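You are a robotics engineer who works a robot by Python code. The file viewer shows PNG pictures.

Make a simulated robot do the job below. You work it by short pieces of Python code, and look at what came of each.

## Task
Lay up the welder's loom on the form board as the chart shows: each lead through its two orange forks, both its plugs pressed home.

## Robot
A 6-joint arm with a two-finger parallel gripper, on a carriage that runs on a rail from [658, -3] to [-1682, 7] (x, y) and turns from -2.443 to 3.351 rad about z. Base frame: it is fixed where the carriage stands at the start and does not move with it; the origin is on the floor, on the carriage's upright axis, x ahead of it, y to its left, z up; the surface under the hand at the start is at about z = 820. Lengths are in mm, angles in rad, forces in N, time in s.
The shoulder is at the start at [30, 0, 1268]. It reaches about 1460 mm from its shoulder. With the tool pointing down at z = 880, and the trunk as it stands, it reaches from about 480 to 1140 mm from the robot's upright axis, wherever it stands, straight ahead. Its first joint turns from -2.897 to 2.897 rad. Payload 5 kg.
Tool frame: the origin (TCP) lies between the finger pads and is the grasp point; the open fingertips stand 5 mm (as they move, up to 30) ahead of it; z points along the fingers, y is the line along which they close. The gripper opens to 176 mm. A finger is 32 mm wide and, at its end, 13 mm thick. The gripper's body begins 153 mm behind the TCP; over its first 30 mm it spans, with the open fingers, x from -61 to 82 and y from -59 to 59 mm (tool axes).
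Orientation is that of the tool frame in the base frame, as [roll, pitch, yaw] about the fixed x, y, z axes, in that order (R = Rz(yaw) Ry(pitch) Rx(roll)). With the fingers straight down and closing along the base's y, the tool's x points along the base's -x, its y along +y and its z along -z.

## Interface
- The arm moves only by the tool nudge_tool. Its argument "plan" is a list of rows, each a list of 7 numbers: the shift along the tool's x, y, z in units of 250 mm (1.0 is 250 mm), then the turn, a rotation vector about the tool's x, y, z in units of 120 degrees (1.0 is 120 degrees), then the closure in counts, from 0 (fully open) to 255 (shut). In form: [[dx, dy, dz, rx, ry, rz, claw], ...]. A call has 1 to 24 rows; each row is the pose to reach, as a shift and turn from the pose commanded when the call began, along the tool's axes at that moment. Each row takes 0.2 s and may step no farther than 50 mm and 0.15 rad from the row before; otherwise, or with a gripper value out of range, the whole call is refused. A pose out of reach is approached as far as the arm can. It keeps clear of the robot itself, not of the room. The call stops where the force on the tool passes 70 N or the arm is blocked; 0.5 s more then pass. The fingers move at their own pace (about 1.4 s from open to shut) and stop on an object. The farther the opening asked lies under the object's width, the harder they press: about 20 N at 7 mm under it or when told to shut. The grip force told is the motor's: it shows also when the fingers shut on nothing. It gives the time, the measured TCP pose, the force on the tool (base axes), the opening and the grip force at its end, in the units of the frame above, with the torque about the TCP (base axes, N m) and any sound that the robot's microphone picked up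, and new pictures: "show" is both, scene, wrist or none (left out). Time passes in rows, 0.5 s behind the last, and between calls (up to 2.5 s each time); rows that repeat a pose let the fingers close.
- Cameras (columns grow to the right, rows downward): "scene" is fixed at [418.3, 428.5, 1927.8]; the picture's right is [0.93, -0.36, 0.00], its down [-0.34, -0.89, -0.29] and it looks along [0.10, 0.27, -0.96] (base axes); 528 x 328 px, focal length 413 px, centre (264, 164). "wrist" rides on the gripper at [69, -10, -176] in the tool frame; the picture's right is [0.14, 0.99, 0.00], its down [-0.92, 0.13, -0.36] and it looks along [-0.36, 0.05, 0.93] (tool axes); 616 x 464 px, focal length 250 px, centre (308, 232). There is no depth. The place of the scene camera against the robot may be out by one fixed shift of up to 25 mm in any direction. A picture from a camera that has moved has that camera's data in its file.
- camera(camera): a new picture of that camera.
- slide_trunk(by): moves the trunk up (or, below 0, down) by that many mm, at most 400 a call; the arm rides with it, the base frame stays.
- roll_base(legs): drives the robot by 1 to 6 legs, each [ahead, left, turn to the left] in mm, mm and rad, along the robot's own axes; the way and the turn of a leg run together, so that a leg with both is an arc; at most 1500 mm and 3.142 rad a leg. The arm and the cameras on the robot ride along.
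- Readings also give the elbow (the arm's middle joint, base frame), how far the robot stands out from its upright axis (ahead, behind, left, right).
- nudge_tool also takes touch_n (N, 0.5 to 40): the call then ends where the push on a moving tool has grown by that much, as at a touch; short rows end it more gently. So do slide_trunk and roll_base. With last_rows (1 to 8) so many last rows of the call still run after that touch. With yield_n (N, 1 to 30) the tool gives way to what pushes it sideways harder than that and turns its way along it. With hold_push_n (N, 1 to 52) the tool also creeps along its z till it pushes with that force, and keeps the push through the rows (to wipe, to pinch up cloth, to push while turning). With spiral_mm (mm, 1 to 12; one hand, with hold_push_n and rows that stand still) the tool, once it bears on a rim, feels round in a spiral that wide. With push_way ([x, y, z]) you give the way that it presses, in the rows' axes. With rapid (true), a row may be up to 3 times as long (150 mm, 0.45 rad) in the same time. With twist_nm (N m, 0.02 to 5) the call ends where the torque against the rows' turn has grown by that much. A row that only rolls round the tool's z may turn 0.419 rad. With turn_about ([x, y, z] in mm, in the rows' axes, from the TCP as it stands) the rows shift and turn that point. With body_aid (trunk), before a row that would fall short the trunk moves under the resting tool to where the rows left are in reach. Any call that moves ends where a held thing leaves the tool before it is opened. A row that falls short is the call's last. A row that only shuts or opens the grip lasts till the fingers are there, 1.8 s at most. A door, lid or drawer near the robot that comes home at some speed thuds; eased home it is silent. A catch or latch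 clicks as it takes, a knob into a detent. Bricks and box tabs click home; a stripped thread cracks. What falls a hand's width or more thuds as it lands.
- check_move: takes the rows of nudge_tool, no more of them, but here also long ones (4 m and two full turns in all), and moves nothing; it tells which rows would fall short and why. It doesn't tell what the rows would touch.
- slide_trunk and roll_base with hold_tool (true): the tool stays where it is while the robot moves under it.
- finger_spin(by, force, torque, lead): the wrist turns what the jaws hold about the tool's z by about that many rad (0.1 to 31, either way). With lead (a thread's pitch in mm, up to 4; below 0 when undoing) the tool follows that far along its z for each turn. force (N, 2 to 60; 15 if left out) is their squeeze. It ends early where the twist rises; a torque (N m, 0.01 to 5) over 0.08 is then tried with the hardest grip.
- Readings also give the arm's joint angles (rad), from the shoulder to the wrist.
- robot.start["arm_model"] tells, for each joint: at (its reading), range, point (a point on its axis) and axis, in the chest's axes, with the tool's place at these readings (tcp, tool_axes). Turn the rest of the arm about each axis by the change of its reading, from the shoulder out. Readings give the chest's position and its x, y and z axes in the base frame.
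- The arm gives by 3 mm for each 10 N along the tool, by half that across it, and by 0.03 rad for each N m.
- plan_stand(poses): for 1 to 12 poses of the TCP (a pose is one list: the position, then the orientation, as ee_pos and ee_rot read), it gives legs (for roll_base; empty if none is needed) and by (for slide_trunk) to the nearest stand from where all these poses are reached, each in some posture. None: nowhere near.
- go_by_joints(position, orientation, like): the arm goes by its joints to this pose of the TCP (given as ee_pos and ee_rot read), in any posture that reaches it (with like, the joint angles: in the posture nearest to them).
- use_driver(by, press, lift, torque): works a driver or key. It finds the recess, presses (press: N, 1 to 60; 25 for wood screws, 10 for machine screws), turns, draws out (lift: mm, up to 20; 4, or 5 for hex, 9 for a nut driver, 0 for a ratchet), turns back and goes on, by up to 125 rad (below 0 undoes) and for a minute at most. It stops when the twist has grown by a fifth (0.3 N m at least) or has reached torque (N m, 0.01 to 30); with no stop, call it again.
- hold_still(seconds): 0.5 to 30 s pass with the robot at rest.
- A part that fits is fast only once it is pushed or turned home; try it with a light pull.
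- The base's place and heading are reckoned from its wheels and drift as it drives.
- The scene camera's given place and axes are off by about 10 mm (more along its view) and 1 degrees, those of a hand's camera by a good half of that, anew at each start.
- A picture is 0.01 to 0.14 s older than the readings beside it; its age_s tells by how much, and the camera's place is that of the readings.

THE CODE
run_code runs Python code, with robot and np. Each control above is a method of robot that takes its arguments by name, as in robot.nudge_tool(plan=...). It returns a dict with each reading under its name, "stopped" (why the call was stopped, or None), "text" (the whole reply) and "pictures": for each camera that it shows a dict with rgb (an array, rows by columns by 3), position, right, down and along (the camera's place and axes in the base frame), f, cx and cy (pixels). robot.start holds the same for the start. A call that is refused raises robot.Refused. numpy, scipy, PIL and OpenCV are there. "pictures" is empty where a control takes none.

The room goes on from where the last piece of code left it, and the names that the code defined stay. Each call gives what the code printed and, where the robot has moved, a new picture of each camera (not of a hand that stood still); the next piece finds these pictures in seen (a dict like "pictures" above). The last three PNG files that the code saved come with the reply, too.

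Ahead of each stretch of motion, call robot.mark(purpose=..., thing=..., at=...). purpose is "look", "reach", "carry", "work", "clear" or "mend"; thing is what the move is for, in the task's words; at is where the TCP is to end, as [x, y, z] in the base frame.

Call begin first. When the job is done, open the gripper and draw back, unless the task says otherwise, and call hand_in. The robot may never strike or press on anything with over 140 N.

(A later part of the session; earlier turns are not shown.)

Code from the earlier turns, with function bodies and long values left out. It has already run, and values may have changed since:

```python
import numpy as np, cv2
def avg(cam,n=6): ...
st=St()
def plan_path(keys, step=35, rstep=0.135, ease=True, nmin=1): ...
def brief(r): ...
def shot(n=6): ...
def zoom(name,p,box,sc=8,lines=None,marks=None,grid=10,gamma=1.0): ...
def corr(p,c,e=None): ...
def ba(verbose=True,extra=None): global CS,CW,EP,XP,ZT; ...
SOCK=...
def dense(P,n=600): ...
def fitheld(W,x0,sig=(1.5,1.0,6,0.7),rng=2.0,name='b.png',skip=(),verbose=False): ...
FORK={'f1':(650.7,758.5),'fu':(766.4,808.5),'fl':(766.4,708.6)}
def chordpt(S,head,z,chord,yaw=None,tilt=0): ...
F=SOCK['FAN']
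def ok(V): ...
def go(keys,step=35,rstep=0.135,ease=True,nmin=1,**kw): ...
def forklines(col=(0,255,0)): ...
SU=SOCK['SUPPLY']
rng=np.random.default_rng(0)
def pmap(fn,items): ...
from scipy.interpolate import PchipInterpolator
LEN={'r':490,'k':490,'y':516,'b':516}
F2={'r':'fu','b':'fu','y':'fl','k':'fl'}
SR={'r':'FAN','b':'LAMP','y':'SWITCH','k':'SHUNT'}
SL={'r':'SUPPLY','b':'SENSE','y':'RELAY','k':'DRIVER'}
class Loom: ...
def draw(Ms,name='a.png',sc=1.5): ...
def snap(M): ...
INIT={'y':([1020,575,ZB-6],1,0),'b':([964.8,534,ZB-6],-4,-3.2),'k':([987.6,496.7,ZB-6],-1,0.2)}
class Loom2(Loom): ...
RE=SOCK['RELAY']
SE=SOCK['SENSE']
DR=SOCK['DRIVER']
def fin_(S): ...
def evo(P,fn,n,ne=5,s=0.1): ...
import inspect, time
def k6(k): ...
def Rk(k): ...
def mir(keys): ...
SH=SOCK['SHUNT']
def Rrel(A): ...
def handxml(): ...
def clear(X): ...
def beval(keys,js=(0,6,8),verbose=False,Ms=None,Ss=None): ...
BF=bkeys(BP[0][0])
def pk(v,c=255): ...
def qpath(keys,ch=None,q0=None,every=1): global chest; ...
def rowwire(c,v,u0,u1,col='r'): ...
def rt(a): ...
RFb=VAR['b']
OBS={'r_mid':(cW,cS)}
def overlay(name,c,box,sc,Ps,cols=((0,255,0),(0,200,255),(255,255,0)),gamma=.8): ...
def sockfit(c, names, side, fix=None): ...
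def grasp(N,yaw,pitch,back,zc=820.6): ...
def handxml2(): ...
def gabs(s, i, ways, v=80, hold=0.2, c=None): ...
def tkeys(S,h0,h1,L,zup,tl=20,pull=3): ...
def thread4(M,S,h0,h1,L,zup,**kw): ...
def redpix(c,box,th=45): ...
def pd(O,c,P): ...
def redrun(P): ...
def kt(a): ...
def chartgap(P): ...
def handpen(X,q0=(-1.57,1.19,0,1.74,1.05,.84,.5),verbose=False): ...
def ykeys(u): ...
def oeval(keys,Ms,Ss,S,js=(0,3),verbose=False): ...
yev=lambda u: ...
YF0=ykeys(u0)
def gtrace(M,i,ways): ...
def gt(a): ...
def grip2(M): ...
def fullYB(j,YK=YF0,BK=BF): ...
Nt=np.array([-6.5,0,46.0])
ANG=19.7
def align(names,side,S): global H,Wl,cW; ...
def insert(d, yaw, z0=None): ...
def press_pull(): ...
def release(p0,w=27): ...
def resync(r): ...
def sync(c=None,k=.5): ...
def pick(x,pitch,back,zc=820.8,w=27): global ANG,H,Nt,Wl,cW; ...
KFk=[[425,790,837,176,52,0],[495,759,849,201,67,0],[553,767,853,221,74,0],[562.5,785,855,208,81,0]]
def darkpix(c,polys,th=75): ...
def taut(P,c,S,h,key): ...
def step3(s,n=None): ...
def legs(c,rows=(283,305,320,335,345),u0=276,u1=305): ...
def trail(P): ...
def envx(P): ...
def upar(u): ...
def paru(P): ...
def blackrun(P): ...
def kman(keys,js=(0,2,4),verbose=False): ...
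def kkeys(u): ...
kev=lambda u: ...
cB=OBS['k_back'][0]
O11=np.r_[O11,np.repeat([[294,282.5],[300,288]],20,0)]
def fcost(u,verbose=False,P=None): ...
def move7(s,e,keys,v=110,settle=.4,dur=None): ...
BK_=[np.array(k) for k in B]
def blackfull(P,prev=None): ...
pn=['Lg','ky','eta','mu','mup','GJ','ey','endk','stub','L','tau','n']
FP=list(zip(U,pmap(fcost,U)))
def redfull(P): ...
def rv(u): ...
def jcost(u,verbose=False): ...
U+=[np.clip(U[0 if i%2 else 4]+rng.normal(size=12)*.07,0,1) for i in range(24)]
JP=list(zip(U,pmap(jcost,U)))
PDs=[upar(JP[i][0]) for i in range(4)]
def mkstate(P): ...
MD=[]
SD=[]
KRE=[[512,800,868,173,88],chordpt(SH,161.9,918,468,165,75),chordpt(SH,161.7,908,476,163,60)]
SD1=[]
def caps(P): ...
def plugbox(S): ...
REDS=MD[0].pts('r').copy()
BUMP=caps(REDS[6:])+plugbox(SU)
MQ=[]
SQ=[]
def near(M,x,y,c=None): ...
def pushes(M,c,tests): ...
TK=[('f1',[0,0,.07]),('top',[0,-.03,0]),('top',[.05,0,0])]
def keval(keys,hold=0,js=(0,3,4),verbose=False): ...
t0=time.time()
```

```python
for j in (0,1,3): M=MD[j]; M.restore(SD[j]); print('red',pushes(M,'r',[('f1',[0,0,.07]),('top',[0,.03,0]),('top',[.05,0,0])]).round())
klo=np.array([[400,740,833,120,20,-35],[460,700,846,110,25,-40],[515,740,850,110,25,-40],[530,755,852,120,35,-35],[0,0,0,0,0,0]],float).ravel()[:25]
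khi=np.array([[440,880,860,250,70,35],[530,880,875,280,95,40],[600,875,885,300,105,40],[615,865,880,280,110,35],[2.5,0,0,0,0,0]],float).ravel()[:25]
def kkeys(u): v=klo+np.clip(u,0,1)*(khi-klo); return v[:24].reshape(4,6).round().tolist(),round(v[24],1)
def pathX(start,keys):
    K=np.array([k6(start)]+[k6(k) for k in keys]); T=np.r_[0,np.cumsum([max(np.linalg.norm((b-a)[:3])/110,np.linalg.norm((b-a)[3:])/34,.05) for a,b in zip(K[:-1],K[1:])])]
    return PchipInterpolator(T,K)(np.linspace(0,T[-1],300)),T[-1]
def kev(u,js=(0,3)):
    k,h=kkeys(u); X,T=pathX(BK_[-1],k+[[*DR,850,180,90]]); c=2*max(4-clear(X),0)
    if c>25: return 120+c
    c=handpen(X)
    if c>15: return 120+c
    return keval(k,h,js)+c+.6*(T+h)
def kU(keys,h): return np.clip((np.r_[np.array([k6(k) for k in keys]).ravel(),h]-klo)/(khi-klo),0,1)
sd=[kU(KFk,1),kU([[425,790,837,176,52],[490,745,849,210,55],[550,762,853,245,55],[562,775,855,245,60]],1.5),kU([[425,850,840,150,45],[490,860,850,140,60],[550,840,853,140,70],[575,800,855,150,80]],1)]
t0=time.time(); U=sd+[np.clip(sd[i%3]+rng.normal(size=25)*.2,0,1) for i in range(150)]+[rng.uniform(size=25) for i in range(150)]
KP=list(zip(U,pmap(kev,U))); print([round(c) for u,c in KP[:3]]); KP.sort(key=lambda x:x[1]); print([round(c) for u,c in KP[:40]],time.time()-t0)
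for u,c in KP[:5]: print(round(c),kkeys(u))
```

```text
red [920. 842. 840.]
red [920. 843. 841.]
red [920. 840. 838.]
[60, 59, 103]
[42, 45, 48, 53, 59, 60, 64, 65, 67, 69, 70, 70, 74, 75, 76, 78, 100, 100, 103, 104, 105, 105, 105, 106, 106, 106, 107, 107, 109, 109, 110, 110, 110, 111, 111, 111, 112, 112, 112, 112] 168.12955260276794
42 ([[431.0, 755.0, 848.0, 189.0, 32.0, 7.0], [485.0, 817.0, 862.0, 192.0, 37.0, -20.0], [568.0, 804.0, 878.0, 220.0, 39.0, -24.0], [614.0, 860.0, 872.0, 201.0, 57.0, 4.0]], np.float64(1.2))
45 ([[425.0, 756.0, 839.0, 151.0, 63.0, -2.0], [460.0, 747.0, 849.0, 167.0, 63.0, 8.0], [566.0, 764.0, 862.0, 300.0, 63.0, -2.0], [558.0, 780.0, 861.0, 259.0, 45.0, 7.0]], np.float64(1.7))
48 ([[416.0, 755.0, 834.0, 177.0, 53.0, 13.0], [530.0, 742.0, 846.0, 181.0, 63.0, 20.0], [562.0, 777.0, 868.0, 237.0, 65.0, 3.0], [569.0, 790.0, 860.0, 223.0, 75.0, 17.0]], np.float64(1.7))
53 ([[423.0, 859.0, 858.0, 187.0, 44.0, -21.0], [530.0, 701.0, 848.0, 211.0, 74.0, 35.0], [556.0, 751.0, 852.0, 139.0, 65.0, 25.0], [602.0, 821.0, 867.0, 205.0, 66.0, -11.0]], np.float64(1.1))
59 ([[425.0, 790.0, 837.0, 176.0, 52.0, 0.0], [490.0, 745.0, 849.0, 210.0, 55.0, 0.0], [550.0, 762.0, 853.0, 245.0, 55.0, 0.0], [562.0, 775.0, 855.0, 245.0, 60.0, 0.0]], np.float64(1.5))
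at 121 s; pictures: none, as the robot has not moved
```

```python
def pushes(M,c,tests):
    s0=M.state(); out=[]
    for where,f in tests:
        M.restore(s0); P=M.pts(c); b=near(M,655,758,c) if where=='f1' else M.ID[c][11+P[11:,2].argmax()]; z=0
        for k in range(1,9):   # ramp until the lead rises to 866 in f1; the share of the force that it bears
            M.d.xfrc_applied[b,:3]=np.array(f)*k/8; M.wait(.12); z1=M.z('f1',c)
            if z1>866: break
        else: k=9
        out.append((k-1)/8)
    M.restore(s0); return np.array(out)
TK=[('f1',[0,0,.12]),('top',[0,-.06,0])]
def keval(keys,hold=0,js=(0,3,4),verbose=False):
    cs=[]
    for j in js:
        M=MQ[j]; M.restore(SQ[j]); Z=M.move(1,keys,v=110,settle=hold); X=M.X; Z=np.r_[Z,M.move(1,[[*DR,850,180,90]],v=110,settle=.3)]; X=np.r_[X,M.X]; Z=np.r_[Z,M.move(1,[[*DR,831,180,90]],dur=.8,settle=.8)]; z1=Z[:,1].max()
        if z1>880: cs+=[100]*(len(js)-len(cs)); break
        t=pushes(M,'k',TK); pk_=M.peak()
        cs.append(max(z1-854,0)+(M.z('f1')-842)+12*(1-t).sum()+.3*max(815-pk_[1],0)+max(min(Z[-1,0],885)-865,0)+3*max(Z[3:,2].max()-2.5,0))
        if verbose: print('   ',j,Z[:,:2].max(0).round(),M.all(),t,round(cs[-1]))
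    return float(np.mean(cs)*.5+.5*max(cs))+2*max(4-clear(X),0)
M=MD[0]; M.restore(SD[0]); print('red',pushes(M,'r',[('f1',[0,0,.12]),('top',[0,.06,0])]))
t0=time.time(); U=[u for u,c in KP[:16]]; KP=list(zip(U,pmap(kev,U)))
for g in range(14): evo(KP,kev,24,ne=8,s=.1)
print(time.time()-t0)
for u,c in KP[:4]: print(round(c),kkeys(u))
keval(*kkeys(KP[0][0]),range(5),True)
```

```text
red [0.5 1. ]
685.1747059822083
16 ([[438.0, 759.0, 847.0, 225.0, 45.0, 14.0], [474.0, 855.0, 871.0, 201.0, 31.0, -5.0], [587.0, 809.0, 876.0, 185.0, 25.0, -32.0], [615.0, 831.0, 871.0, 120.0, 44.0, 24.0]], np.float64(1.0))
17 ([[436.0, 756.0, 851.0, 207.0, 47.0, 26.0], [479.0, 862.0, 874.0, 207.0, 25.0, -6.0], [573.0, 807.0, 880.0, 192.0, 33.0, -22.0], [615.0, 839.0, 868.0, 120.0, 37.0, 11.0]], np.float64(1.1))
17 ([[436.0, 751.0, 848.0, 215.0, 43.0, 21.0], [470.0, 819.0, 875.0, 202.0, 31.0, 5.0], [580.0, 798.0, 885.0, 164.0, 29.0, -26.0], [615.0, 837.0, 872.0, 120.0, 42.0, 26.0]], np.float64(0.9))
17 ([[437.0, 748.0, 852.0, 219.0, 52.0, 4.0], [472.0, 827.0, 862.0, 208.0, 37.0, -5.0], [576.0, 787.0, 878.0, 159.0, 25.0, -21.0], [613.0, 818.0, 870.0, 139.0, 45.0, 33.0]], np.float64(0.9))
    0 [873. 848.] k:854/845[587, 806, 932] [0.75 1.  ] 9
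    1 [920. 851.] k:920/846[590, 808, 929] [0.625 1.   ] 30
    2 [865. 848.] k:852/844[591, 800, 937] [0.875 1.   ] 8
    3 [870. 849.] k:853/844[587, 804, 929] [0.625 1.   ] 10
    4 [920. 852.] k:920/845[594, 812, 920] [0.625 1.   ] 29
at 121 s; pictures: none, as the robot has not moved
```

```python
klo=np.r_[np.array([[420,790,850,140,20,-30],[500,790,853,125,20,-35],[580,805,853,120,30,-20]],float).ravel(),0]
khi=np.r_[np.array([[480,865,880,215,70,20],[590,865,890,215,80,25],[635,860,885,200,90,35]],float).ravel(),2.5]
def kkeys(u): v=klo+np.clip(u,0,1)*(khi-klo); return v[:18].reshape(3,6).round().tolist(),round(float(v[18]),1)
def kev(u,js=(4,3)):
    k,h=kkeys(u); X,T=pathX(BK_[-1],k+[[*DR,850,180,90]]); c=2*max(4-clear(X),0)
    if c>25: return 120+c
    c=handpen(X)
    if c>15: return 120+c
    return keval(k,h,js)+c+.6*(T+h)
sd=[kU([[450,835,858,175,35],[550,830,868,165,35,-15],[613,832,868,130,45,20]],1),kU([[450,835,858,175,50],[550,835,862,165,55,-10],[613,832,862,140,58,15]],1),kU([[460,810,865,195,40],[570,805,875,170,30,-25],[613,830,870,125,45,25]],1)]
t0=time.time(); U=sd+[np.clip(sd[i%3]+rng.normal(size=19)*.2,0,1) for i in range(57)]
KP=list(zip(U,pmap(kev,U))); print([round(c) for u,c in KP[:3]])
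for g in range(9): evo(KP,kev,24,ne=8,s=.09)
print(time.time()-t0)
for u,c in KP[:5]: print(round(c,1),kkeys(u))
keval(*kkeys(KP[0][0]),range(5),True)
```

```text
[107, 104, 33]
463.18561697006226
17.5 ([[474.0, 791.0, 871.0, 197.0, 43.0, -13.0], [568.0, 810.0, 867.0, 169.0, 32.0, -27.0], [619.0, 816.0, 876.0, 120.0, 30.0, 12.0]], 1.3)
17.9 ([[457.0, 801.0, 872.0, 205.0, 49.0, 13.0], [558.0, 818.0, 886.0, 168.0, 27.0, -16.0], [607.0, 805.0, 871.0, 120.0, 45.0, 20.0]], 0.8)
17.9 ([[462.0, 790.0, 875.0, 196.0, 44.0, -5.0], [545.0, 815.0, 877.0, 178.0, 39.0, -26.0], [624.0, 811.0, 874.0, 128.0, 30.0, 23.0]], 0.9)
18.3 ([[462.0, 790.0, 869.0, 189.0, 41.0, -5.0], [551.0, 823.0, 878.0, 165.0, 34.0, -24.0], [623.0, 817.0, 872.0, 120.0, 36.0, 21.0]], 1.2)
18.4 ([[465.0, 792.0, 867.0, 198.0, 46.0, 0.0], [553.0, 818.0, 876.0, 167.0, 27.0, -21.0], [620.0, 816.0, 867.0, 120.0, 42.0, 20.0]], 1.6)
    0 [869. 848.] k:855/845[587, 806, 933] [0.75 1.  ] 9
    1 [920. 850.] k:920/845[590, 809, 929] [0.75 1.  ] 28
    2 [865. 848.] k:852/844[593, 802, 936] [0.75 1.  ] 9
    3 [866. 849.] k:853/845[589, 802, 930] [0.5 1. ] 13
    4 [873. 850.] k:860/846[589, 808, 930] [0.5 1. ] 12
at 121 s; pictures: none, as the robot has not moved
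```

```python
KF3=[[462,795,868,192,42,-5],[555,815,874,165,32,-22],[619,815,873,122,34,18]]
KF4=[[455,812,864,175,38,-5],[550,818,874,160,32,-15],[619,815,873,122,34,15]]
KF5=[[455,812,864,170,38,0],[550,818,874,148,33,0],[619,815,873,116,34,0]]
BT=chordpt(SH,161.7,838,490,161.7,18)
def kfull(a):
    keys,j,full=a
    M=(MD if full else MQ)[j]; M.restore((SD1 if full else SQ)[j]); M.move(1,[BT],settle=2.0); T=M.T()
    Z=M.move(1,keys,v=110,settle=1.1); Z=np.r_[Z,M.move(1,[[*DR,850,180,90]],v=110,settle=.5)]; Z=np.r_[Z,M.move(1,[[*DR,831,180,90]],dur=1.5,settle=2)]
    return f'T{T:.1f} {Z[:,:2].max(0).round()} {M.all()} {pushes(M,"k",TK)}'
for k in (KF3,KF4,KF5): print(k,*pmap(kfull,[(k,j,False) for j in range(5)]),sep='\n   ')
def handgap(X,P):
    g=999
    for x in X[::6]:
        R=Rk(x)@Rrel(ANG); p=x[:3]-R@Nt; Q=(P-p)@R; Q[:,1]=abs(Q[:,1])
        for c,h in(([0,15.5,-4],[16,7,34]),([0,30,-95],[20,22,57]),([10,0,-250],[75,62,97])): g=min(g,np.linalg.norm(np.maximum(abs(Q-c)-h,0),axis=1).min())
    return g
PR=np.array([[x,y+d,z] for x,y in FORK.values() for d in(-14,14) for z in(850,860,870)],float)
for k in (KF3,KF4,KF5):
    X,T=pathX(BT,k+[[*DR,850,180,90]]); print(round(T,1),round(clear(X)),round(handpen(X),1),round(handgap(X,dense(REDS))),round(handgap(X,PR)))
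```

```text
[[462, 795, 868, 192, 42, -5], [555, 815, 874, 165, 32, -22], [619, 815, 873, 122, 34, 18]]
   T2.3 [867. 850.] k:853/845[586, 803, 935] [0.625 1.   ]
   T2.6 [869. 851.] k:857/846[586, 804, 934] [0.5 1. ]
   T2.5 [864. 849.] k:850/844[590, 799, 939] [0.75 1.  ]
   T2.8 [864. 850.] k:851/845[587, 801, 932] [0.375 1.   ]
   T2.5 [870. 851.] k:857/849[587, 803, 934] [0.375 1.   ]
[[455, 812, 864, 175, 38, -5], [550, 818, 874, 160, 32, -15], [619, 815, 873, 122, 34, 15]]
   T2.3 [868. 865.] k:850/855[578, 791, 940] [0.375 1.   ]
   T2.6 [871. 851.] k:857/847[583, 793, 939] [0.5 1. ]
   T2.5 [864. 849.] k:850/843[587, 792, 941] [0.625 1.   ]
   T2.8 [865. 920.] k:847/920[606, 806, 936] [0. 0.]
   T2.5 [872. 852.] k:856/851[584, 798, 937] [0.375 1.   ]
[[455, 812, 864, 170, 38, 0], [550, 818, 874, 148, 33, 0], [619, 815, 873, 116, 34, 0]]
   T2.3 [868. 920.] k:845/920[587, 803, 934] [0. 0.]
   T2.6 [872. 920.] k:851/920[595, 809, 928] [0. 0.]
   T2.5 [864. 920.] k:846/920[586, 797, 940] [0. 0.]
   T2.8 [865. 920.] k:845/920[600, 791, 946] [0. 0.]
   T2.5 [873. 920.] k:849/920[599, 814, 923] [0. 0.]
6.3 4 0.0 14 35
5.4 4 0.0 20 34
5.0 4 0.0 29 33
at 121 s; pictures: none, as the robot has not moved
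```

```python
PDs=PDs[:5]+[dict(PDs[0],GJ=.7,tau=.9,mup=.5),dict(PDs[0],GJ=1.7,ky=15.,tau=1.8,Lg=97.,mup=.38)]
MQ=MQ[:5];SQ=SQ[:5]
for P in PDs[5:]:
    LEN['k']=P['L']; M=taut(dict(P,extra=BUMP),'k',SH,161.7,BK_[-1]); M.wait(1); MQ.append(M); SQ.append(M.state())
SQ0=list(SQ); SQ=[]
for M,s in zip(MQ,SQ0): M.restore(s); M.move(1,[BT],settle=2.0); SQ.append(M.state())
klo=np.r_[np.array([[410,745,836,130,25,-20],[470,735,849,120,25,-25],[530,758,853,115,25,-25],[555,770,853,115,25,-15]],float).ravel(),0]
khi=np.r_[np.array([[470,800,875,215,70,40],[560,830,880,215,85,50],[600,840,885,215,90,50],[630,850,885,200,90,50]],float).ravel(),2.]
def kkeys(u): v=klo+np.clip(u,0,1)*(khi-klo); return v[:24].reshape(4,6).round().tolist(),round(float(v[24]),1)
def kev(u,js=(4,3,5)):
    k,h=kkeys(u); X,T=pathX(BT,k+[[*DR,850,180,90]]); c=2*max(4-clear(X),0)+max(8-handgap(X,dense(REDS)),0)+max(8-handgap(X,PR),0)
    if c>25: return 120+c
    c+=handpen(X)
    if c>25: return 120+c
    return keval(k,h,js)+c+.6*(T+h)
sd=[kU([[425,790,837,170,50,5],[495,755,850,165,60,25],[555,768,856,150,65,30],[590,800,860,135,55,30]],1),
    kU([[425,785,837,185,50,10],[490,750,850,195,55,25],[560,775,858,170,50,25],[615,815,870,125,38,20]],1),
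    kU([[440,785,850,195,45,0],[510,790,865,185,38,-15],[570,812,872,160,32,-18],[619,815,873,122,34,18]],1.1),
    kU([[425,790,837,160,50,15],[495,760,850,145,60,35],[550,768,856,135,70,35],[565,780,858,135,72,35]],1)]
t0=time.time(); U=sd+[np.clip(sd[i%4]+rng.normal(size=25)*.15,0,1) for i in range(76)]
KP=list(zip(U,pmap(kev,U))); print([round(c) for u,c in KP[:4]]); 
for i in range(4): print(sorted(round(c) for u,c in KP[4+i::4]))
for g in range(6): evo(KP,kev,24,ne=8,s=.08)
print(time.time()-t0)
for u,c in KP[:5]: print(round(c,1),kkeys(u))
keval(*kkeys(KP[0][0]),range(7),True)
```

```text
[121, 51, 21, 152]
[104, 105, 124, 125, 132, 132, 140, 147, 148, 149, 149, 150, 154, 158, 162, 163, 165, 171, 189]
[20, 31, 37, 42, 42, 42, 55, 65, 70, 72, 105, 146, 146, 147, 152, 155, 155, 155, 164]
[18, 20, 23, 25, 25, 30, 33, 35, 36, 37, 39, 43, 50, 56, 56, 82, 129, 148, 164]
[136, 136, 147, 148, 152, 152, 153, 156, 156, 159, 159, 160, 173, 177, 182, 188, 191, 202, 211]
548.8595316410065
14.1 ([[426.0, 766.0, 847.0, 189.0, 53.0, 18.0], [498.0, 752.0, 849.0, 202.0, 52.0, 13.0], [542.0, 770.0, 867.0, 190.0, 25.0, 2.0], [630.0, 821.0, 880.0, 122.0, 59.0, 21.0]], 1.0)
14.5 ([[410.0, 781.0, 852.0, 187.0, 41.0, 20.0], [472.0, 770.0, 862.0, 209.0, 43.0, -10.0], [581.0, 796.0, 878.0, 182.0, 45.0, 8.0], [630.0, 787.0, 873.0, 115.0, 53.0, 6.0]], 1.0)
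14.7 ([[415.0, 767.0, 856.0, 175.0, 33.0, 16.0], [476.0, 758.0, 857.0, 195.0, 35.0, -4.0], [583.0, 798.0, 878.0, 175.0, 42.0, -1.0], [629.0, 796.0, 870.0, 123.0, 55.0, 10.0]], 0.9)
14.9 ([[412.0, 776.0, 856.0, 178.0, 43.0, 16.0], [482.0, 775.0, 859.0, 203.0, 48.0, -5.0], [586.0, 805.0, 874.0, 179.0, 42.0, 5.0], [630.0, 791.0, 873.0, 115.0, 47.0, 10.0]], 1.0)
15.0 ([[422.0, 776.0, 852.0, 182.0, 45.0, 14.0], [481.0, 797.0, 860.0, 201.0, 46.0, -6.0], [568.0, 807.0, 883.0, 177.0, 36.0, 13.0], [630.0, 792.0, 867.0, 122.0, 48.0, 15.0]], 1.1)
    0 [865. 850.] k:853/846[587, 810, 931] [0.625 1.   ] 10
    1 [868. 851.] k:856/846[587, 813, 928] [0.625 1.   ] 9
    2 [863. 849.] k:850/844[591, 807, 935] [0.75 1.  ] 8
    3 [864. 850.] k:852/845[586, 809, 927] [0.5 1. ] 11
    4 [869. 851.] k:858/846[590, 812, 927] [0.625 1.   ] 9
    5 [872. 854.] k:865/844[587, 831, 911] [0.875 1.   ] 3
    6 [871. 853.] k:849/844[588, 809, 930] [0.625 1.   ] 8
at 121 s; pictures: none, as the robot has not moved
```

```python
KF6=[[420,775,850,184,46,12],[490,760,853,200,48,5],[560,782,872,186,34,3],[629,810,876,121,55,16]]
def kj(a):
    s,j=a; g=np.random.default_rng(s); k=(np.array(KF6)+(g.normal(size=(4,6))*[4,4,3,5,5,4] if s else 0)).tolist(); M=MQ[j]; M.restore(SQ[j])
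    Z=M.move(1,k,v=110*(g.uniform(.8,1.25) if s else 1),settle=1.); Z=np.r_[Z,M.move(1,[[*DR,850,180,90]],v=110,settle=.5)]; Z=np.r_[Z,M.move(1,[[*DR,831,180,90]],dur=1,settle=1.)]
    return f'{M.z("fl"):.0f}/{M.z("f1"):.0f}y{M.peak()[1]}'
for s in range(6): print(s,*pmap(kj,[(s*10+j if s else 0,j) for j in range(7)]))
print(*pmap(kfull,[(KF6,j,True) for j in (0,1,2,3)]),sep='\n')
X,T=pathX(BT,KF6+[[*DR,850,180,90]]); print(round(T,1),round(clear(X)),round(handpen(X),1),round(handgap(X,dense(REDS))),round(handgap(X,PR)))
KRE=[[512,800,868,173,88],chordpt(SH,161.4,918,468,165,75),chordpt(SH,161.2,908,476,163,60)]
print(ok(plan_path([pk(k) for k in KRE+BK_[:1]+[BT]+KF6+[[*DR,850,180,90]]])))
```

```text
0 853/845y805 856/846y807 850/844y800 851/845y805 858/846y808 862/844y824 849/844y804
1 853/845y803 856/846y802 850/844y798 851/845y808 858/846y807 864/844y825 850/844y801
2 853/846y803 855/846y803 850/844y801 852/845y805 858/846y806 859/844y820 850/844y803
3 852/845y802 855/847y802 850/844y802 852/845y806 857/846y807 864/844y825 849/844y805
4 853/845y805 856/846y807 850/844y800 851/845y805 858/846y808 860/844y822 849/843y802
5 852/845y802 856/846y804 850/844y801 851/845y805 857/846y809 858/844y820 849/844y808
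T2.4 [865. 850.] r:860/839[595, 708, 926] k:854/845[586, 804, 934] [0.625 1.   ]
T2.6 [868. 851.] r:860/839[594, 707, 926] k:857/845[587, 807, 931] [0.625 1.   ]
T2.7 [863. 849.] r:856/837[599, 706, 927] k:850/841[589, 796, 939] [0.75 1.  ]
T2.8 [864. 850.] r:857/837[593, 709, 924] k:852/842[588, 805, 928] [0.5 1. ]
6.6 4 0.0 25 35
True
at 121 s; pictures: scene, wrist
```

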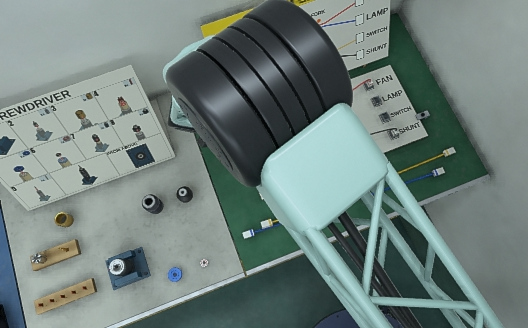

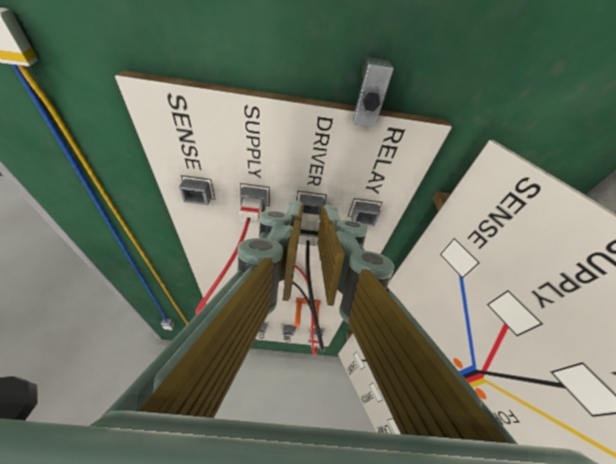

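```python
kfull((KF6,0,True)); BLKS=MD[0].pts('k').copy(); INNER=caps(REDS)+plugbox(SU)+caps(BLKS)+plugbox(DR)+plugbox(F)+plugbox(SH)
LOOPS=np.r_[dense(REDS[12:]),dense(BLKS[12:])]; LOOPS=LOOPS[LOOPS[:,2]>882][::3]
exec(inspect.getsource(move7).replace("Z.append((s.z(F2[s.c]),s.z('f1'),s.T()))\n    if hh and","Z.append((s.z(F2[s.c]),s.z('f1'),s.T())); s.tr.append(s.pts()[8:].copy())\n    if hh and").replace("Z=[];","Z=[]; s.tr=[];")); Loom.move=move7
def outer(P,c,prev=None,extra=''):
    LEN[c]=P['L']+26; M=Loom2([c],dict(P,extra=extra)) if prev is None else Loom2(prev.cols+[c],P,prev); N,yaw,ly=INIT[c]; M.lay(N,yaw,ly); S=SOCK[SR[c]]
    M.move(0,[[N[0]-4,N[1],855,yaw,2],[N[0]-45,N[1]+12,920,0,15],[S[0]+35,(N[1]+S[1])/2,965,0,45],[S[0]+6,S[1]-22,935,0,78],[*S,875,0,90],[*S,831,0,90]],dur=4.5,settle=1.5)
    M.grabB(); b=M.plugB(); h0,h1=(199,173.4) if c=='y' else (204,186.6); L=516; hm=(h0+h1)/2
    M.move(1,[[b[0],b[1],855,b[3],5],chordpt(S,h0,935,L-26,h0,20),chordpt(S,h0-4,1010,L-15,h0-4,32),chordpt(S,hm-4,1032,L-12,hm-4,42),chordpt(S,h1,1000,L-11,h1,52),chordpt(S,h1,912,L-13,h1,60)],dur=3.3,settle=.8); a=M.line()
    M.move(1,[chordpt(S,h1,862,L-10,h1,36),chordpt(S,h1,839,L-2,h1,20)],dur=1.1,settle=1.); return M,a+M.line()
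MO=[];SO=[];t0=time.time()
for P in PDs:
    M,a=outer(P,'y',extra=INNER); MO.append(M); SO.append(M.state()); print(a)
def grip2(M):
    s_=-1 if M.c=='b' else 1; p=M.gpos(2); Y=lambda y:758.5+s_*(y-758.5); H=lambda h:180+s_*(h-180)
    return gabs(M,2,[[p[0],p[1]-2*s_,max(p[2],896),180],[826,Y(712),898,H(192)],[826,Y(713),872,H(190),10],[833,Y(716),842,H(190),20]],v=90,hold=1.2)
def oeval(keys,hold,Ms,Ss,js=(4,3),verbose=False):
    cs=[]
    for j in js:
        M=Ms[j]; M.restore(Ss[j]); c=M.c; S=SOCK[SL[c]]; s_=1 if c=='b' else -1
        Z=M.move(1,keys,v=120,settle=hold); tr=M.tr; Z=np.r_[Z,M.move(1,[[*S,850,180,90]],v=120,settle=.3)]; tr=tr+M.tr; Z=np.r_[Z,M.move(1,[[*S,831,180,90]],dur=.7,settle=.6)]; z1=Z[:,1].max(); a=M.all()
        if z1>880: cs+=[100]*(len(js)-len(cs)); break
        ct=np.mean([np.linalg.norm(np.r_[P,(P[1:]+P[:-1])/2][:,None]-LOOPS[None],axis=2).min()<9 for P in tr])
        grip2(M); z1=max(z1,M.Z[:,1].max()); b=M.all()
        t=pushes(M,c,[('f1',[0,0,.12]),('top',[.03,-.05*s_,0])]) if M.z('f1')<866 else np.zeros(2)
        cs.append(min(100,max(z1-857,0)+(min(M.z('f1'),880)-845)+12*(1-t).sum()+25*ct+max(min(M.z(F2[c]),875)-855,0)+3*max(Z[3:,2].max()-2.5,0)))
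        if verbose: print('   ',j,round(z1),a,'|',b,t,round(ct,2),round(cs[-1]))
    return float(np.mean(cs)*.5+.5*max(cs))
print(oeval(YF0,0,MO,SO,range(7),True),time.time()-t0)
```

```text
[[740.0, 896.0]][[755.0, 893.0]] T0.2[[741.0, 871.0]][[756.0, 852.0]] T1.6
[[741.0, 901.0]][[756.0, 898.0]] T0.2[[741.0, 873.0]][[756.0, 855.0]] T1.9
[[740.0, 890.0]][[755.0, 886.0]] T0.2[[741.0, 868.0]][[756.0, 850.0]] T1.3
[[741.0, 890.0]][[756.0, 887.0]] T0.2[[742.0, 870.0]][[756.0, 853.0]] T1.8
[[741.0, 902.0]][[755.0, 900.0]] T0.2[[742.0, 874.0]][[756.0, 856.0]] T2.0
[[740.0, 894.0]][[754.0, 889.0]] T0.2[[741.0, 869.0]][[756.0, 849.0]] T1.1
[[740.0, 888.0]][[755.0, 885.0]] T0.2[[741.0, 869.0]][[755.0, 851.0]] T1.7
    0 852 y:920/849[562, 810, 893] | y:840/847[564, 831, 893] [1. 1.] 0.37 11
    1 855 y:920/849[559, 811, 898] | y:841/847[559, 809, 894] [1. 1.] 0.37 11
    2 851 y:920/848[570, 832, 893] | y:836/846[567, 827, 891] [0.875 1.   ] 0.18 8
    3 853 y:920/849[564, 815, 898] | y:850/848[563, 814, 897] [1. 1.] 0.29 10
    4 856 y:920/849[557, 811, 896] | y:842/847[561, 832, 894] [1. 1.] 0.34 11
    5 852 y:920/848[566, 827, 889] | y:836/847[565, 827, 889] [1. 1.] 0.09 4
    6 851 y:920/848[571, 832, 892] | y:839/847[570, 829, 891] [1. 1.] 0.22 7
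10.07312860358384 45.15505862236023
at 121 s; pictures: none, as the robot has not moved
```

```python
def fullseq(j,YK=YF0,BK=BF,hy=0,hb=0):
    log=[kfull((KF6,j,True))]; M=MD[j]; P=PDs[j]; sn=[]; LEN['r']=LEN['k']=P['L']
    M,a=outer(P,'y',M); log.append(a); Z=M.move(1,YK,v=120,settle=hy); M.move(1,fin_(RE),v=120,settle=1.5); log.append(M.all()); grip2(M); log.append(M.all()); sn.append(snap(M))
    M,a=outer(P,'b',M); log.append(a+M.all()); M.move(1,BK,v=120,settle=hb); M.move(1,fin_(SE),v=120,settle=1.5); log.append(M.all()); sn.append(snap(M)); grip2(M); M.wait(2); log.append(M.all()); sn.append(snap(M)); return log,sn
t0=time.time(); r=pmap(fullseq,[0,3,1,2])
for x in r: print(*x[0],'',sep='\n')
draw(r[0][1],'a.png',1.); draw([r[j][1][2] for j in(1,2,3)],'b.png',1.); print(time.time()-t0)
```

```text
T2.4 [865. 850.] r:860/839[595, 708, 926] k:854/845[586, 804, 934] [0.625 1.   ]
[[740.0, 896.0]][[755.0, 893.0]] T0.2[[741.0, 871.0]][[756.0, 852.0]] T1.6
r:859/838[596, 706, 924] k:853/844[590, 805, 932] y:920/846[563, 810, 896]
r:859/838[596, 706, 924] k:853/844[590, 804, 932] y:840/844[562, 808, 894]
[[771.0, 894.0]][[758.0, 891.0]] T0.2[[773.0, 870.0]][[759.0, 851.0]] T1.1r:859/838[596, 705, 924] k:852/843[590, 804, 932] y:840/844[562, 808, 894] b:920/851[619, 755, 847]
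r:861/837[600, 704, 921] k:852/841[591, 806, 931] y:840/842[564, 830, 893] b:920/849[565, 706, 897]
r:860/836[600, 704, 921] k:852/841[591, 806, 930] y:840/842[564, 830, 893] b:839/846[565, 686, 893]

T2.8 [864. 850.] r:857/837[593, 709, 924] k:852/842[588, 805, 928] [0.5 1. ]
[[741.0, 890.0]][[756.0, 887.0]] T0.2[[742.0, 870.0]][[756.0, 853.0]] T1.8
r:857/837[594, 706, 922] k:851/841[590, 805, 927] y:920/845[563, 817, 905]
r:857/836[595, 705, 921] k:851/841[590, 805, 927] y:848/843[562, 816, 904]
[[771.0, 888.0]][[758.0, 885.0]] T0.2[[771.0, 871.0]][[755.0, 857.0]] T1.4r:857/836[595, 705, 921] k:852/841[590, 805, 927] y:848/843[562, 816, 904] b:920/857[630, 752, 855]
r:859/835[599, 702, 915] k:852/839[591, 806, 925] y:845/841[562, 816, 904] b:920/844[573, 734, 928]
r:859/835[599, 702, 916] k:852/839[591, 806, 926] y:845/841[562, 816, 904] b:920/844[566, 728, 936]

T2.6 [868. 851.] r:860/839[594, 707, 926] k:857/845[587, 807, 931] [0.625 1.   ]
[[741.0, 901.0]][[756.0, 898.0]] T0.2[[741.0, 873.0]][[756.0, 855.0]] T1.9
r:861/839[595, 706, 924] k:857/844[590, 807, 930] y:920/846[559, 811, 900]
r:861/838[595, 706, 924] k:856/844[590, 807, 930] y:841/844[559, 809, 898]
[[771.0, 898.0]][[758.0, 896.0]] T0.2[[773.0, 872.0]][[760.0, 853.0]] T1.6r:862/838[596, 705, 923] k:856/844[590, 807, 929] y:841/843[558, 809, 898] b:920/853[619, 756, 849]
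r:867/836[600, 702, 919] k:857/840[592, 809, 927] y:841/841[558, 808, 896] b:920/849[560, 705, 902]
r:866/836[600, 702, 919] k:857/840[592, 809, 927] y:841/840[558, 809, 897] b:840/846[559, 708, 899]

T2.7 [863. 849.] r:856/837[599, 706, 927] k:850/841[589, 796, 939] [0.75 1.  ]
[[740.0, 890.0]][[755.0, 886.0]] T0.2[[741.0, 868.0]][[756.0, 850.0]] T1.3
r:856/837[600, 705, 926] k:850/841[592, 796, 938] y:920/844[568, 831, 894]
r:856/836[600, 704, 926] k:850/841[592, 796, 938] y:836/843[567, 830, 894]
[[771.0, 887.0]][[758.0, 884.0]] T0.2[[773.0, 867.0]][[759.0, 848.0]] T0.9r:856/836[600, 704, 925] k:850/841[592, 796, 938] y:836/842[567, 830, 894] b:920/848[606, 754, 843]
r:858/835[605, 702, 921] k:850/840[593, 797, 937] y:838/841[567, 828, 894] b:920/845[569, 684, 895]
r:858/835[605, 703, 921] k:850/840[593, 797, 937] y:838/840[568, 829, 894] b:836/844[567, 687, 894]

152.63954877853394
at 121 s; pictures: a.png, b.png
```

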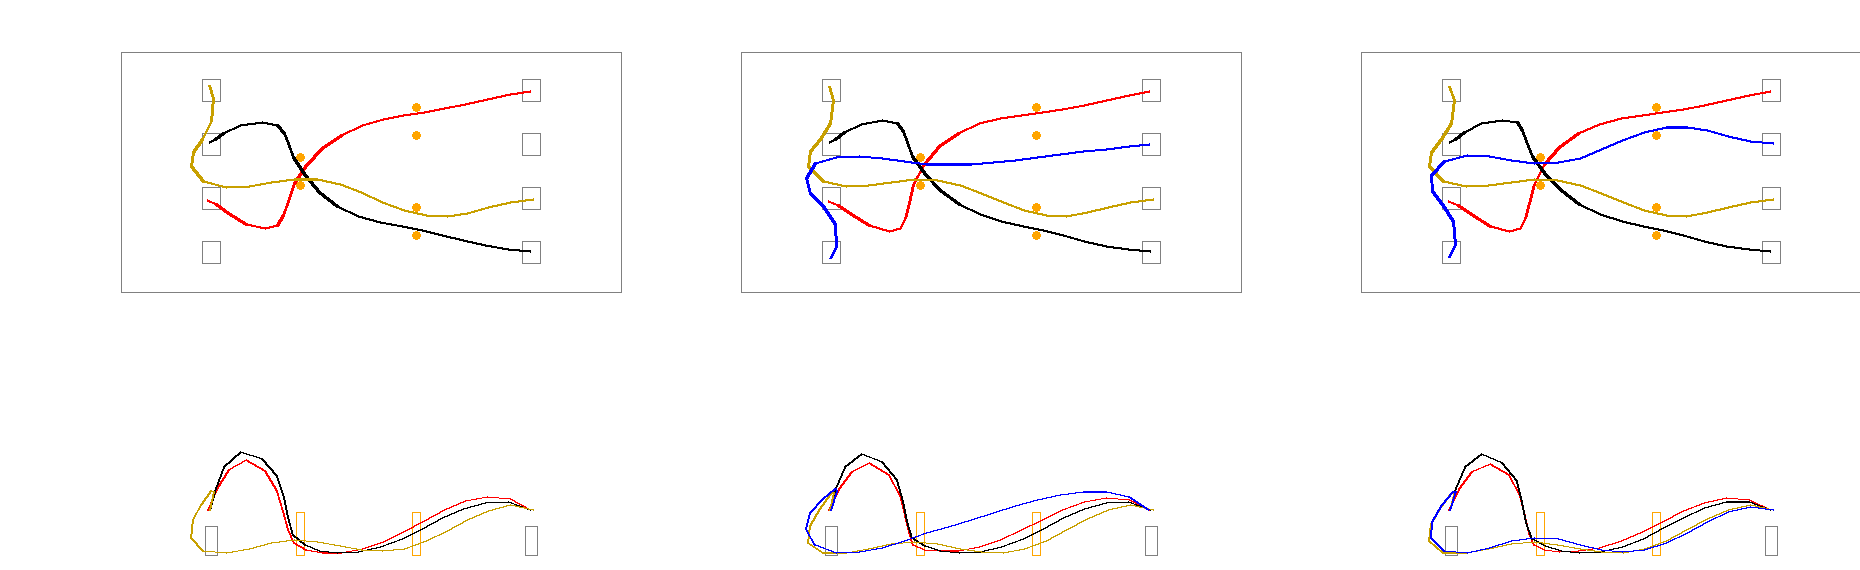

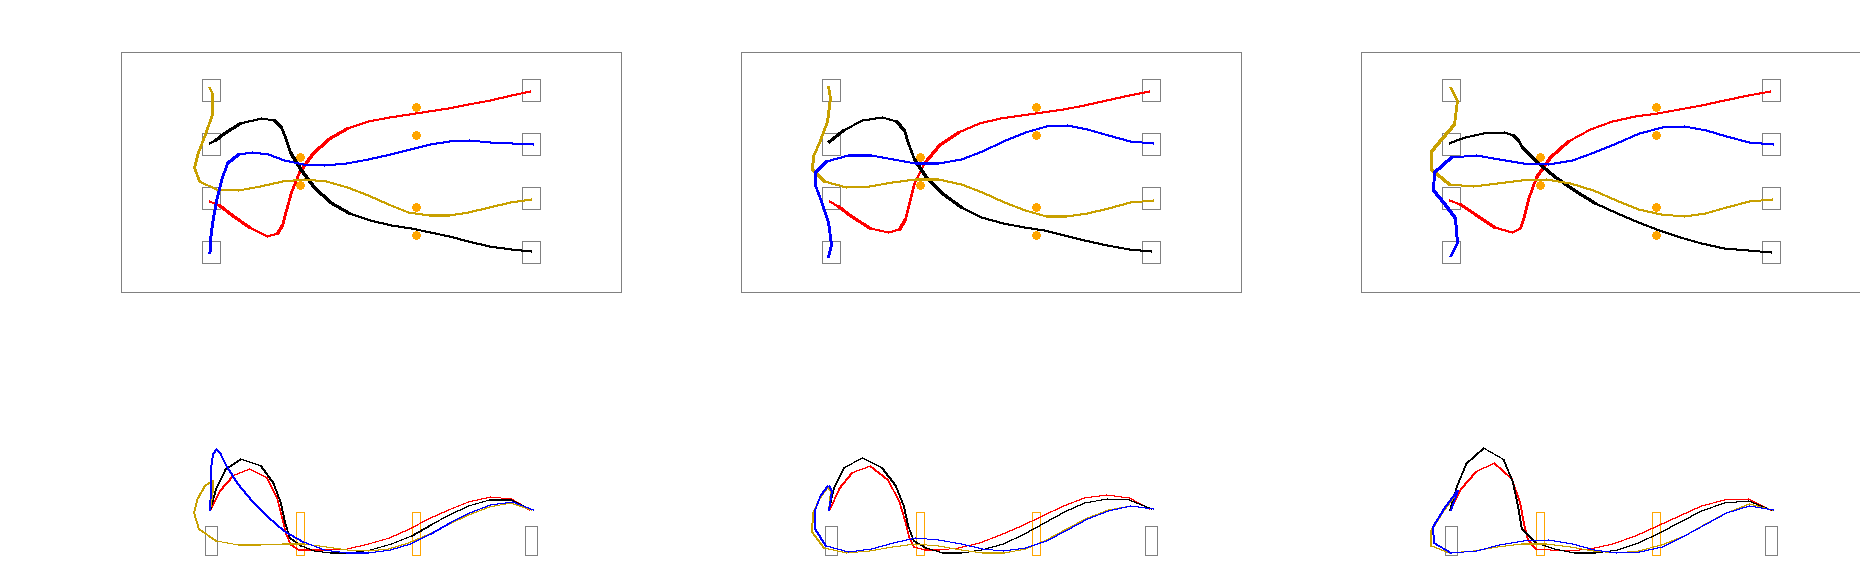

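```python
robot.mark(purpose='mend',thing='black lead, back into its first orange fork',at=pk(BT)[0].round().tolist())
r=go([pk(k) for k in KRE],step=30)
Wl=shot(); cW=corr(Wl,CW); zoom('a.png',cW,(240,320,350,430),7,lines=forklines())
```

```text
t 122.7 pos [419.8, 835.0, 931.9] F [0.2, -0.6, 0.0] T [-0.01, 0.04, -0.01] w 15.9 gf 19.9 stop None
   > joints allow a turn about the tool's z of: [0.873, -4.887]
   err [1.1 0.6 0. ] [-0.19 -0.11 -0.1 ] q [-1.813, 1.038, 0.0, 1.583, 0.099, 0.497, 2.012]
at 123 s; pictures: scene, wrist, a.png
```

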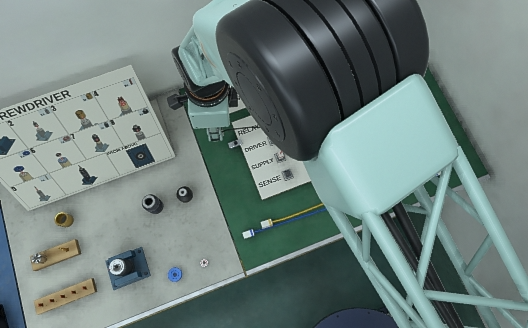

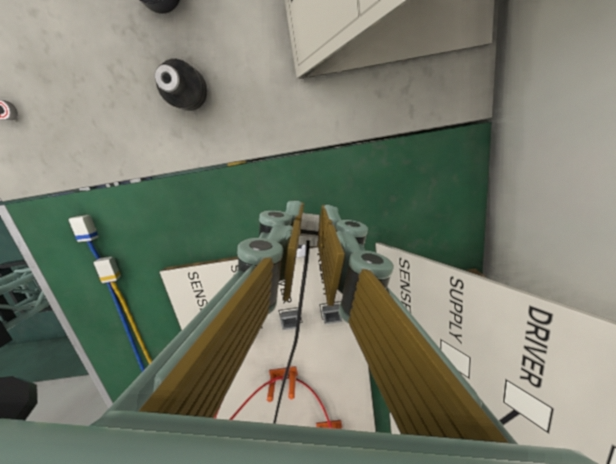

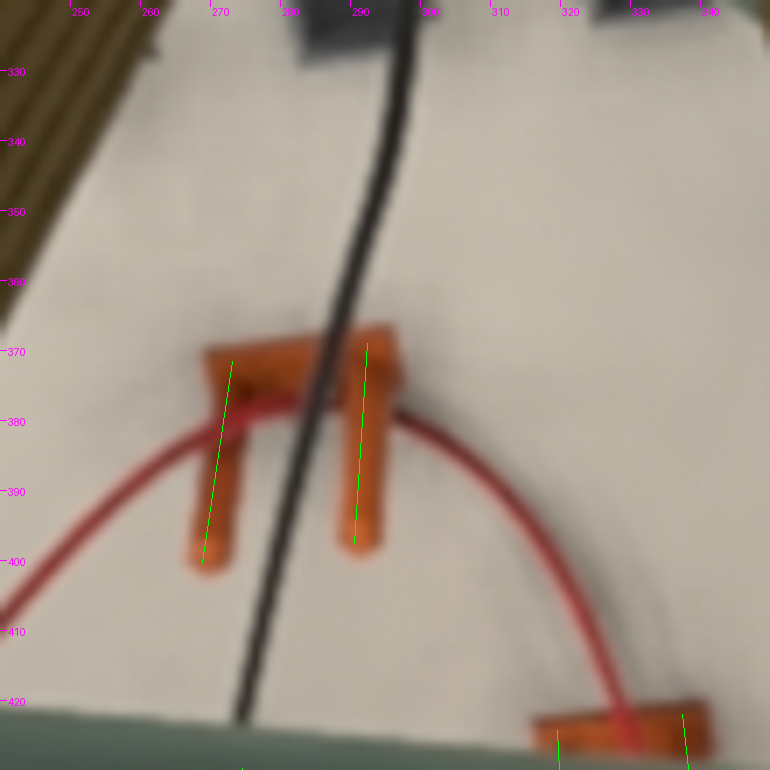

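```python
r=go([pk(k) for k in [BK_[0],BT]],step=25)
r=robot.hold_still(seconds=1.5); st.last=r; brief(r)
Sl=avg('scene',10); cS=corr(Sl,CS); zoom('b.png',cS,(285,105,405,160),8,lines=forklines()); Wl=shot(); H=fitheld(Wl,[Nt[0],Nt[2],ANG,0],name=None)
```

```text
t 125.0 pos [423.0, 829.5, 865.8] F [1.5, -0.6, -0.5] T [-0.01, -0.04, 0.01] w 15.9 gf 19.5 stop None
   > joints allow a turn about the tool's z of: [2.618, -3.316]
   err [ 1.8 -0.1 -0.2] [ 0.26 -0.07 -0.16] q [-1.564, 1.199, 0.0, 1.749, 1.682, 0.747, 0.269]
t 126.6 pos [422.7, 830.4, 865.2] F [2.0, 0.4, 0.9] T [0.0, -0.07, 0.03] w 15.9 gf 19.2 stop None
   > mean force: [1.43, -0.42, -0.07]
held [-3.6 48.  26.6  0. ]
at 127 s; pictures: scene, wrist, b.png
```

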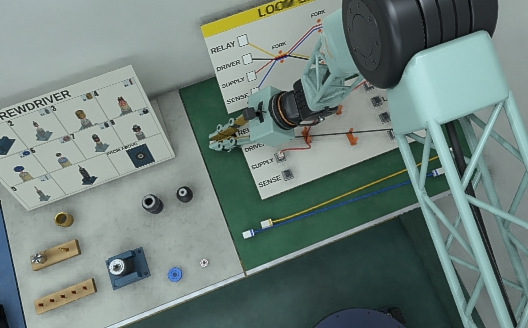

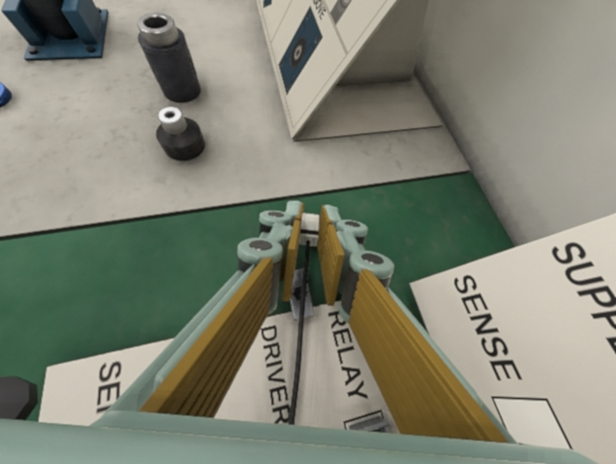

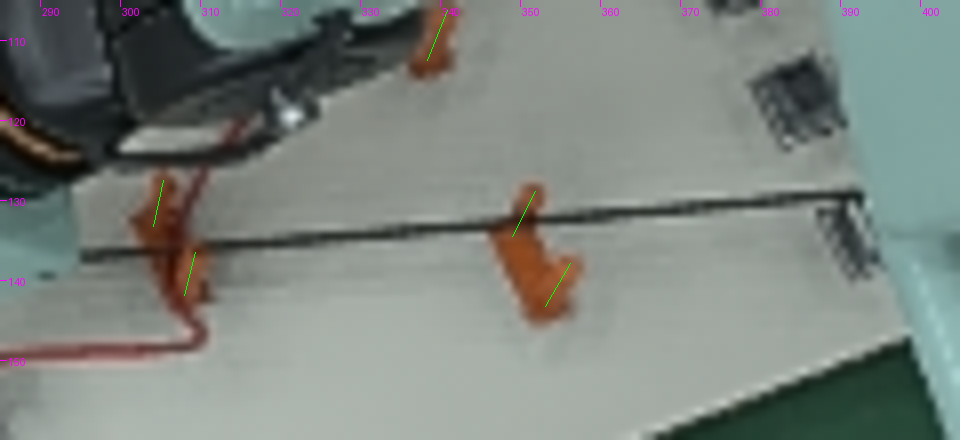

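```python
robot.mark(purpose='work',thing='black lead, bend it round its first orange fork',at=pk(KF6[-1])[0].round().tolist())
r=go([pk(k) for k in KF6],step=23,rstep=.122)
Wl=shot(); cW=corr(Wl,CW); Sl=avg('scene',10); cS=corr(Sl,CS); OBS['k_push2']=(cW,cS)
Ps=[]
for j in (0,3,4):
    M=MQ[j]; M.restore(SQ[j]); M.move(1,KF6,v=110,settle=.5); Ps.append(M.pts().copy())
overlay('a.png',cW,(235,225,385,385),6,[P+[1,1,0] for P in Ps],gamma=.7); zoom('b.png',cS,(255,80,405,170),7)
```

```text
t 131.8 pos [643.6, 814.4, 922.0] F [-0.1, -0.7, 0.5] T [-0.03, -0.04, -0.01] w 15.9 gf 19.4 stop None
   > joints allow a turn about the tool's z of: [1.047, -4.887]
   err [ 1.8  0.  -0.2] [ 0.14 -0.08  0.03] q [-1.447, 1.047, 0.0, 1.644, 0.574, 0.586, 1.983]
at 132 s; pictures: scene, wrist, a.png, b.png
```

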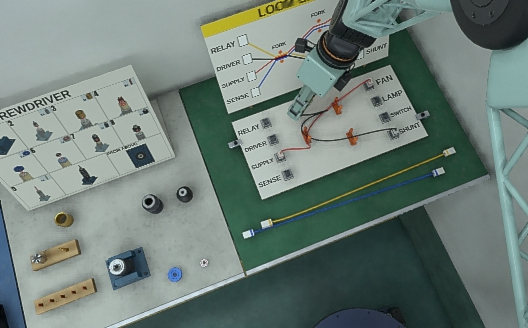

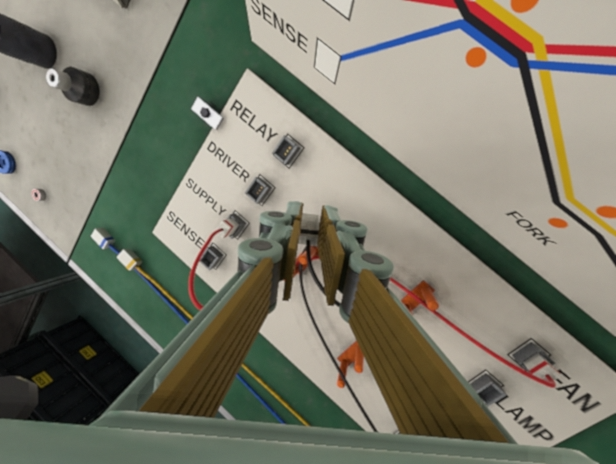

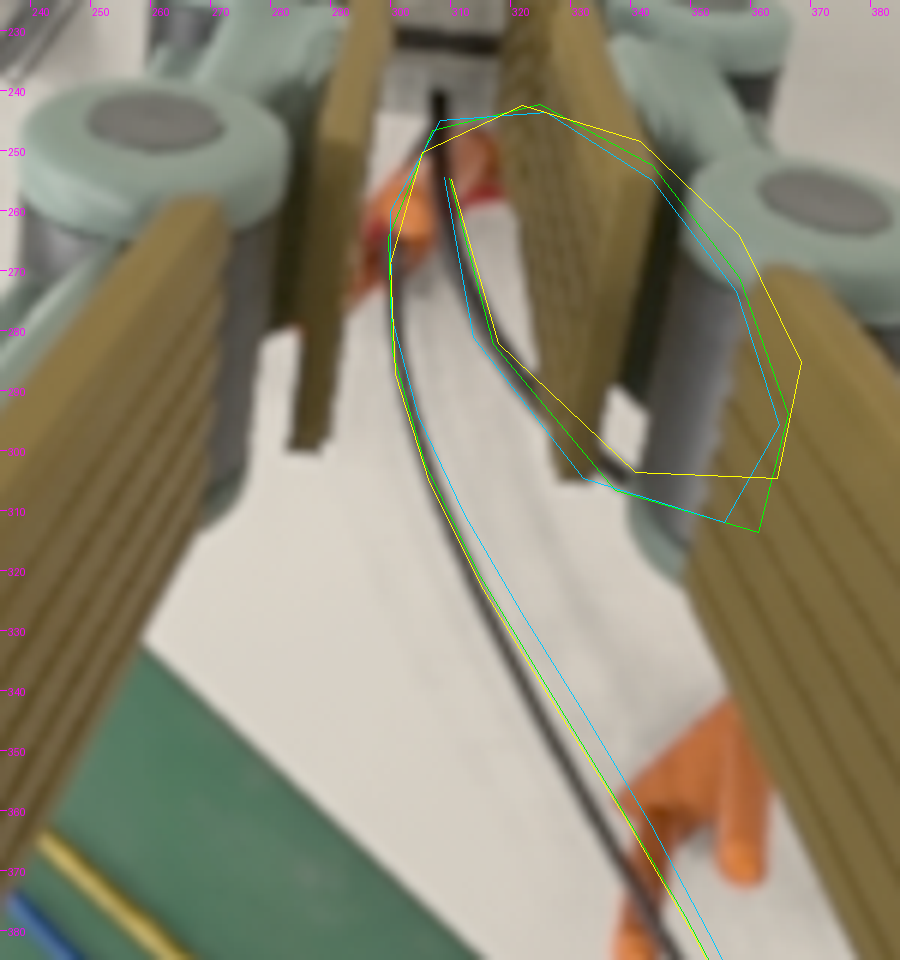

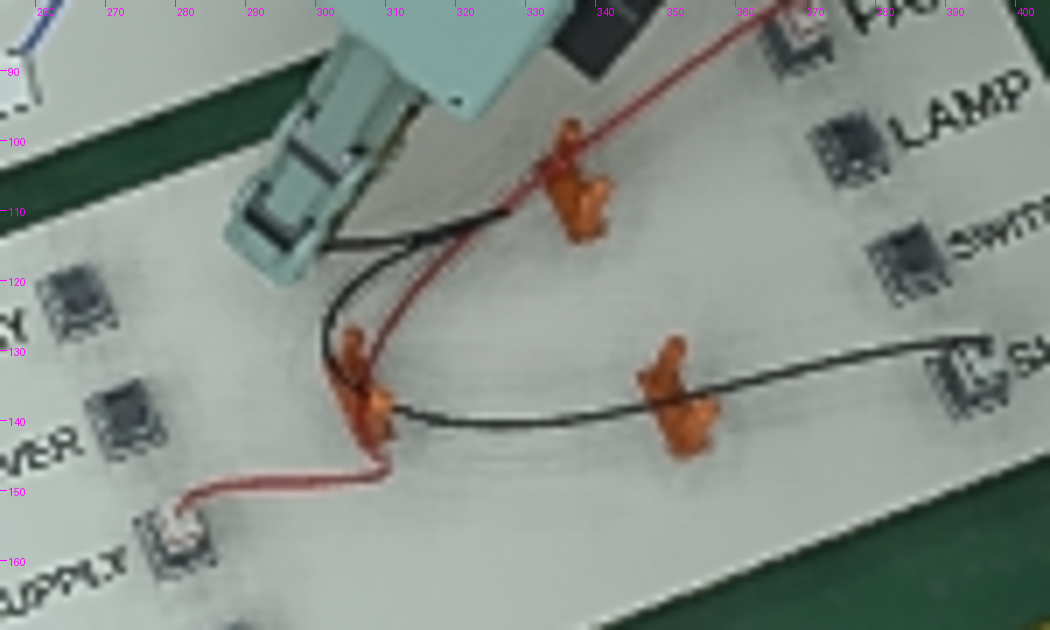

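```python
robot.mark(purpose='carry',thing="black lead's left plug to the DRIVER socket",at=pk([*DR,850,180,90])[0].round().tolist())
r=go([pk(k) for k in [[592,797,864,152,73,7],[561.3,786.8,852,180,90]]],step=23,rstep=.122)
d=align(['SENSE','DRIVER','RELAY'],-1,DR); Ps=[]
for j in (0,3,4):
    M=MQ[j]; M.restore(SQ[j]); M.move(1,KF6,v=110,settle=1); M.move(1,[[*DR,850,180,90]],v=110,settle=.5); Ps.append(M.pts()+[1.2,1.3,0]); print(M.all())
overlay('b.png',cW,(255,245,345,365),7,Ps,gamma=.7)
```

```text
t 134.9 pos [534.5, 787.0, 892.5] F [0.0, -0.5, 0.1] T [0.03, -0.03, 0.01] w 15.9 gf 20.4 stop None
   > joints allow a turn about the tool's z of: [0.349, -5.411]
   err [-1.6  0.2 -0.5] [-0.03  0.1  -0.11] q [-1.885, 1.112, 0.0, 1.628, -0.737, 0.693, 2.52]
held [-3.9 50.1 27.2 -0. ]
nose [560.  787.  850.5] cmd [561.3 786.8 852. ] sock (array([ 0.85,  0.95, 11.17, 13.38]), np.float64(-13.7)) socket-nose [ 2.3 -0.4]
k:853/846[598, 804, 945]
k:851/845[597, 803, 942]
k:858/846[599, 807, 941]
at 135 s; pictures: scene, wrist, a.png, b.png
```

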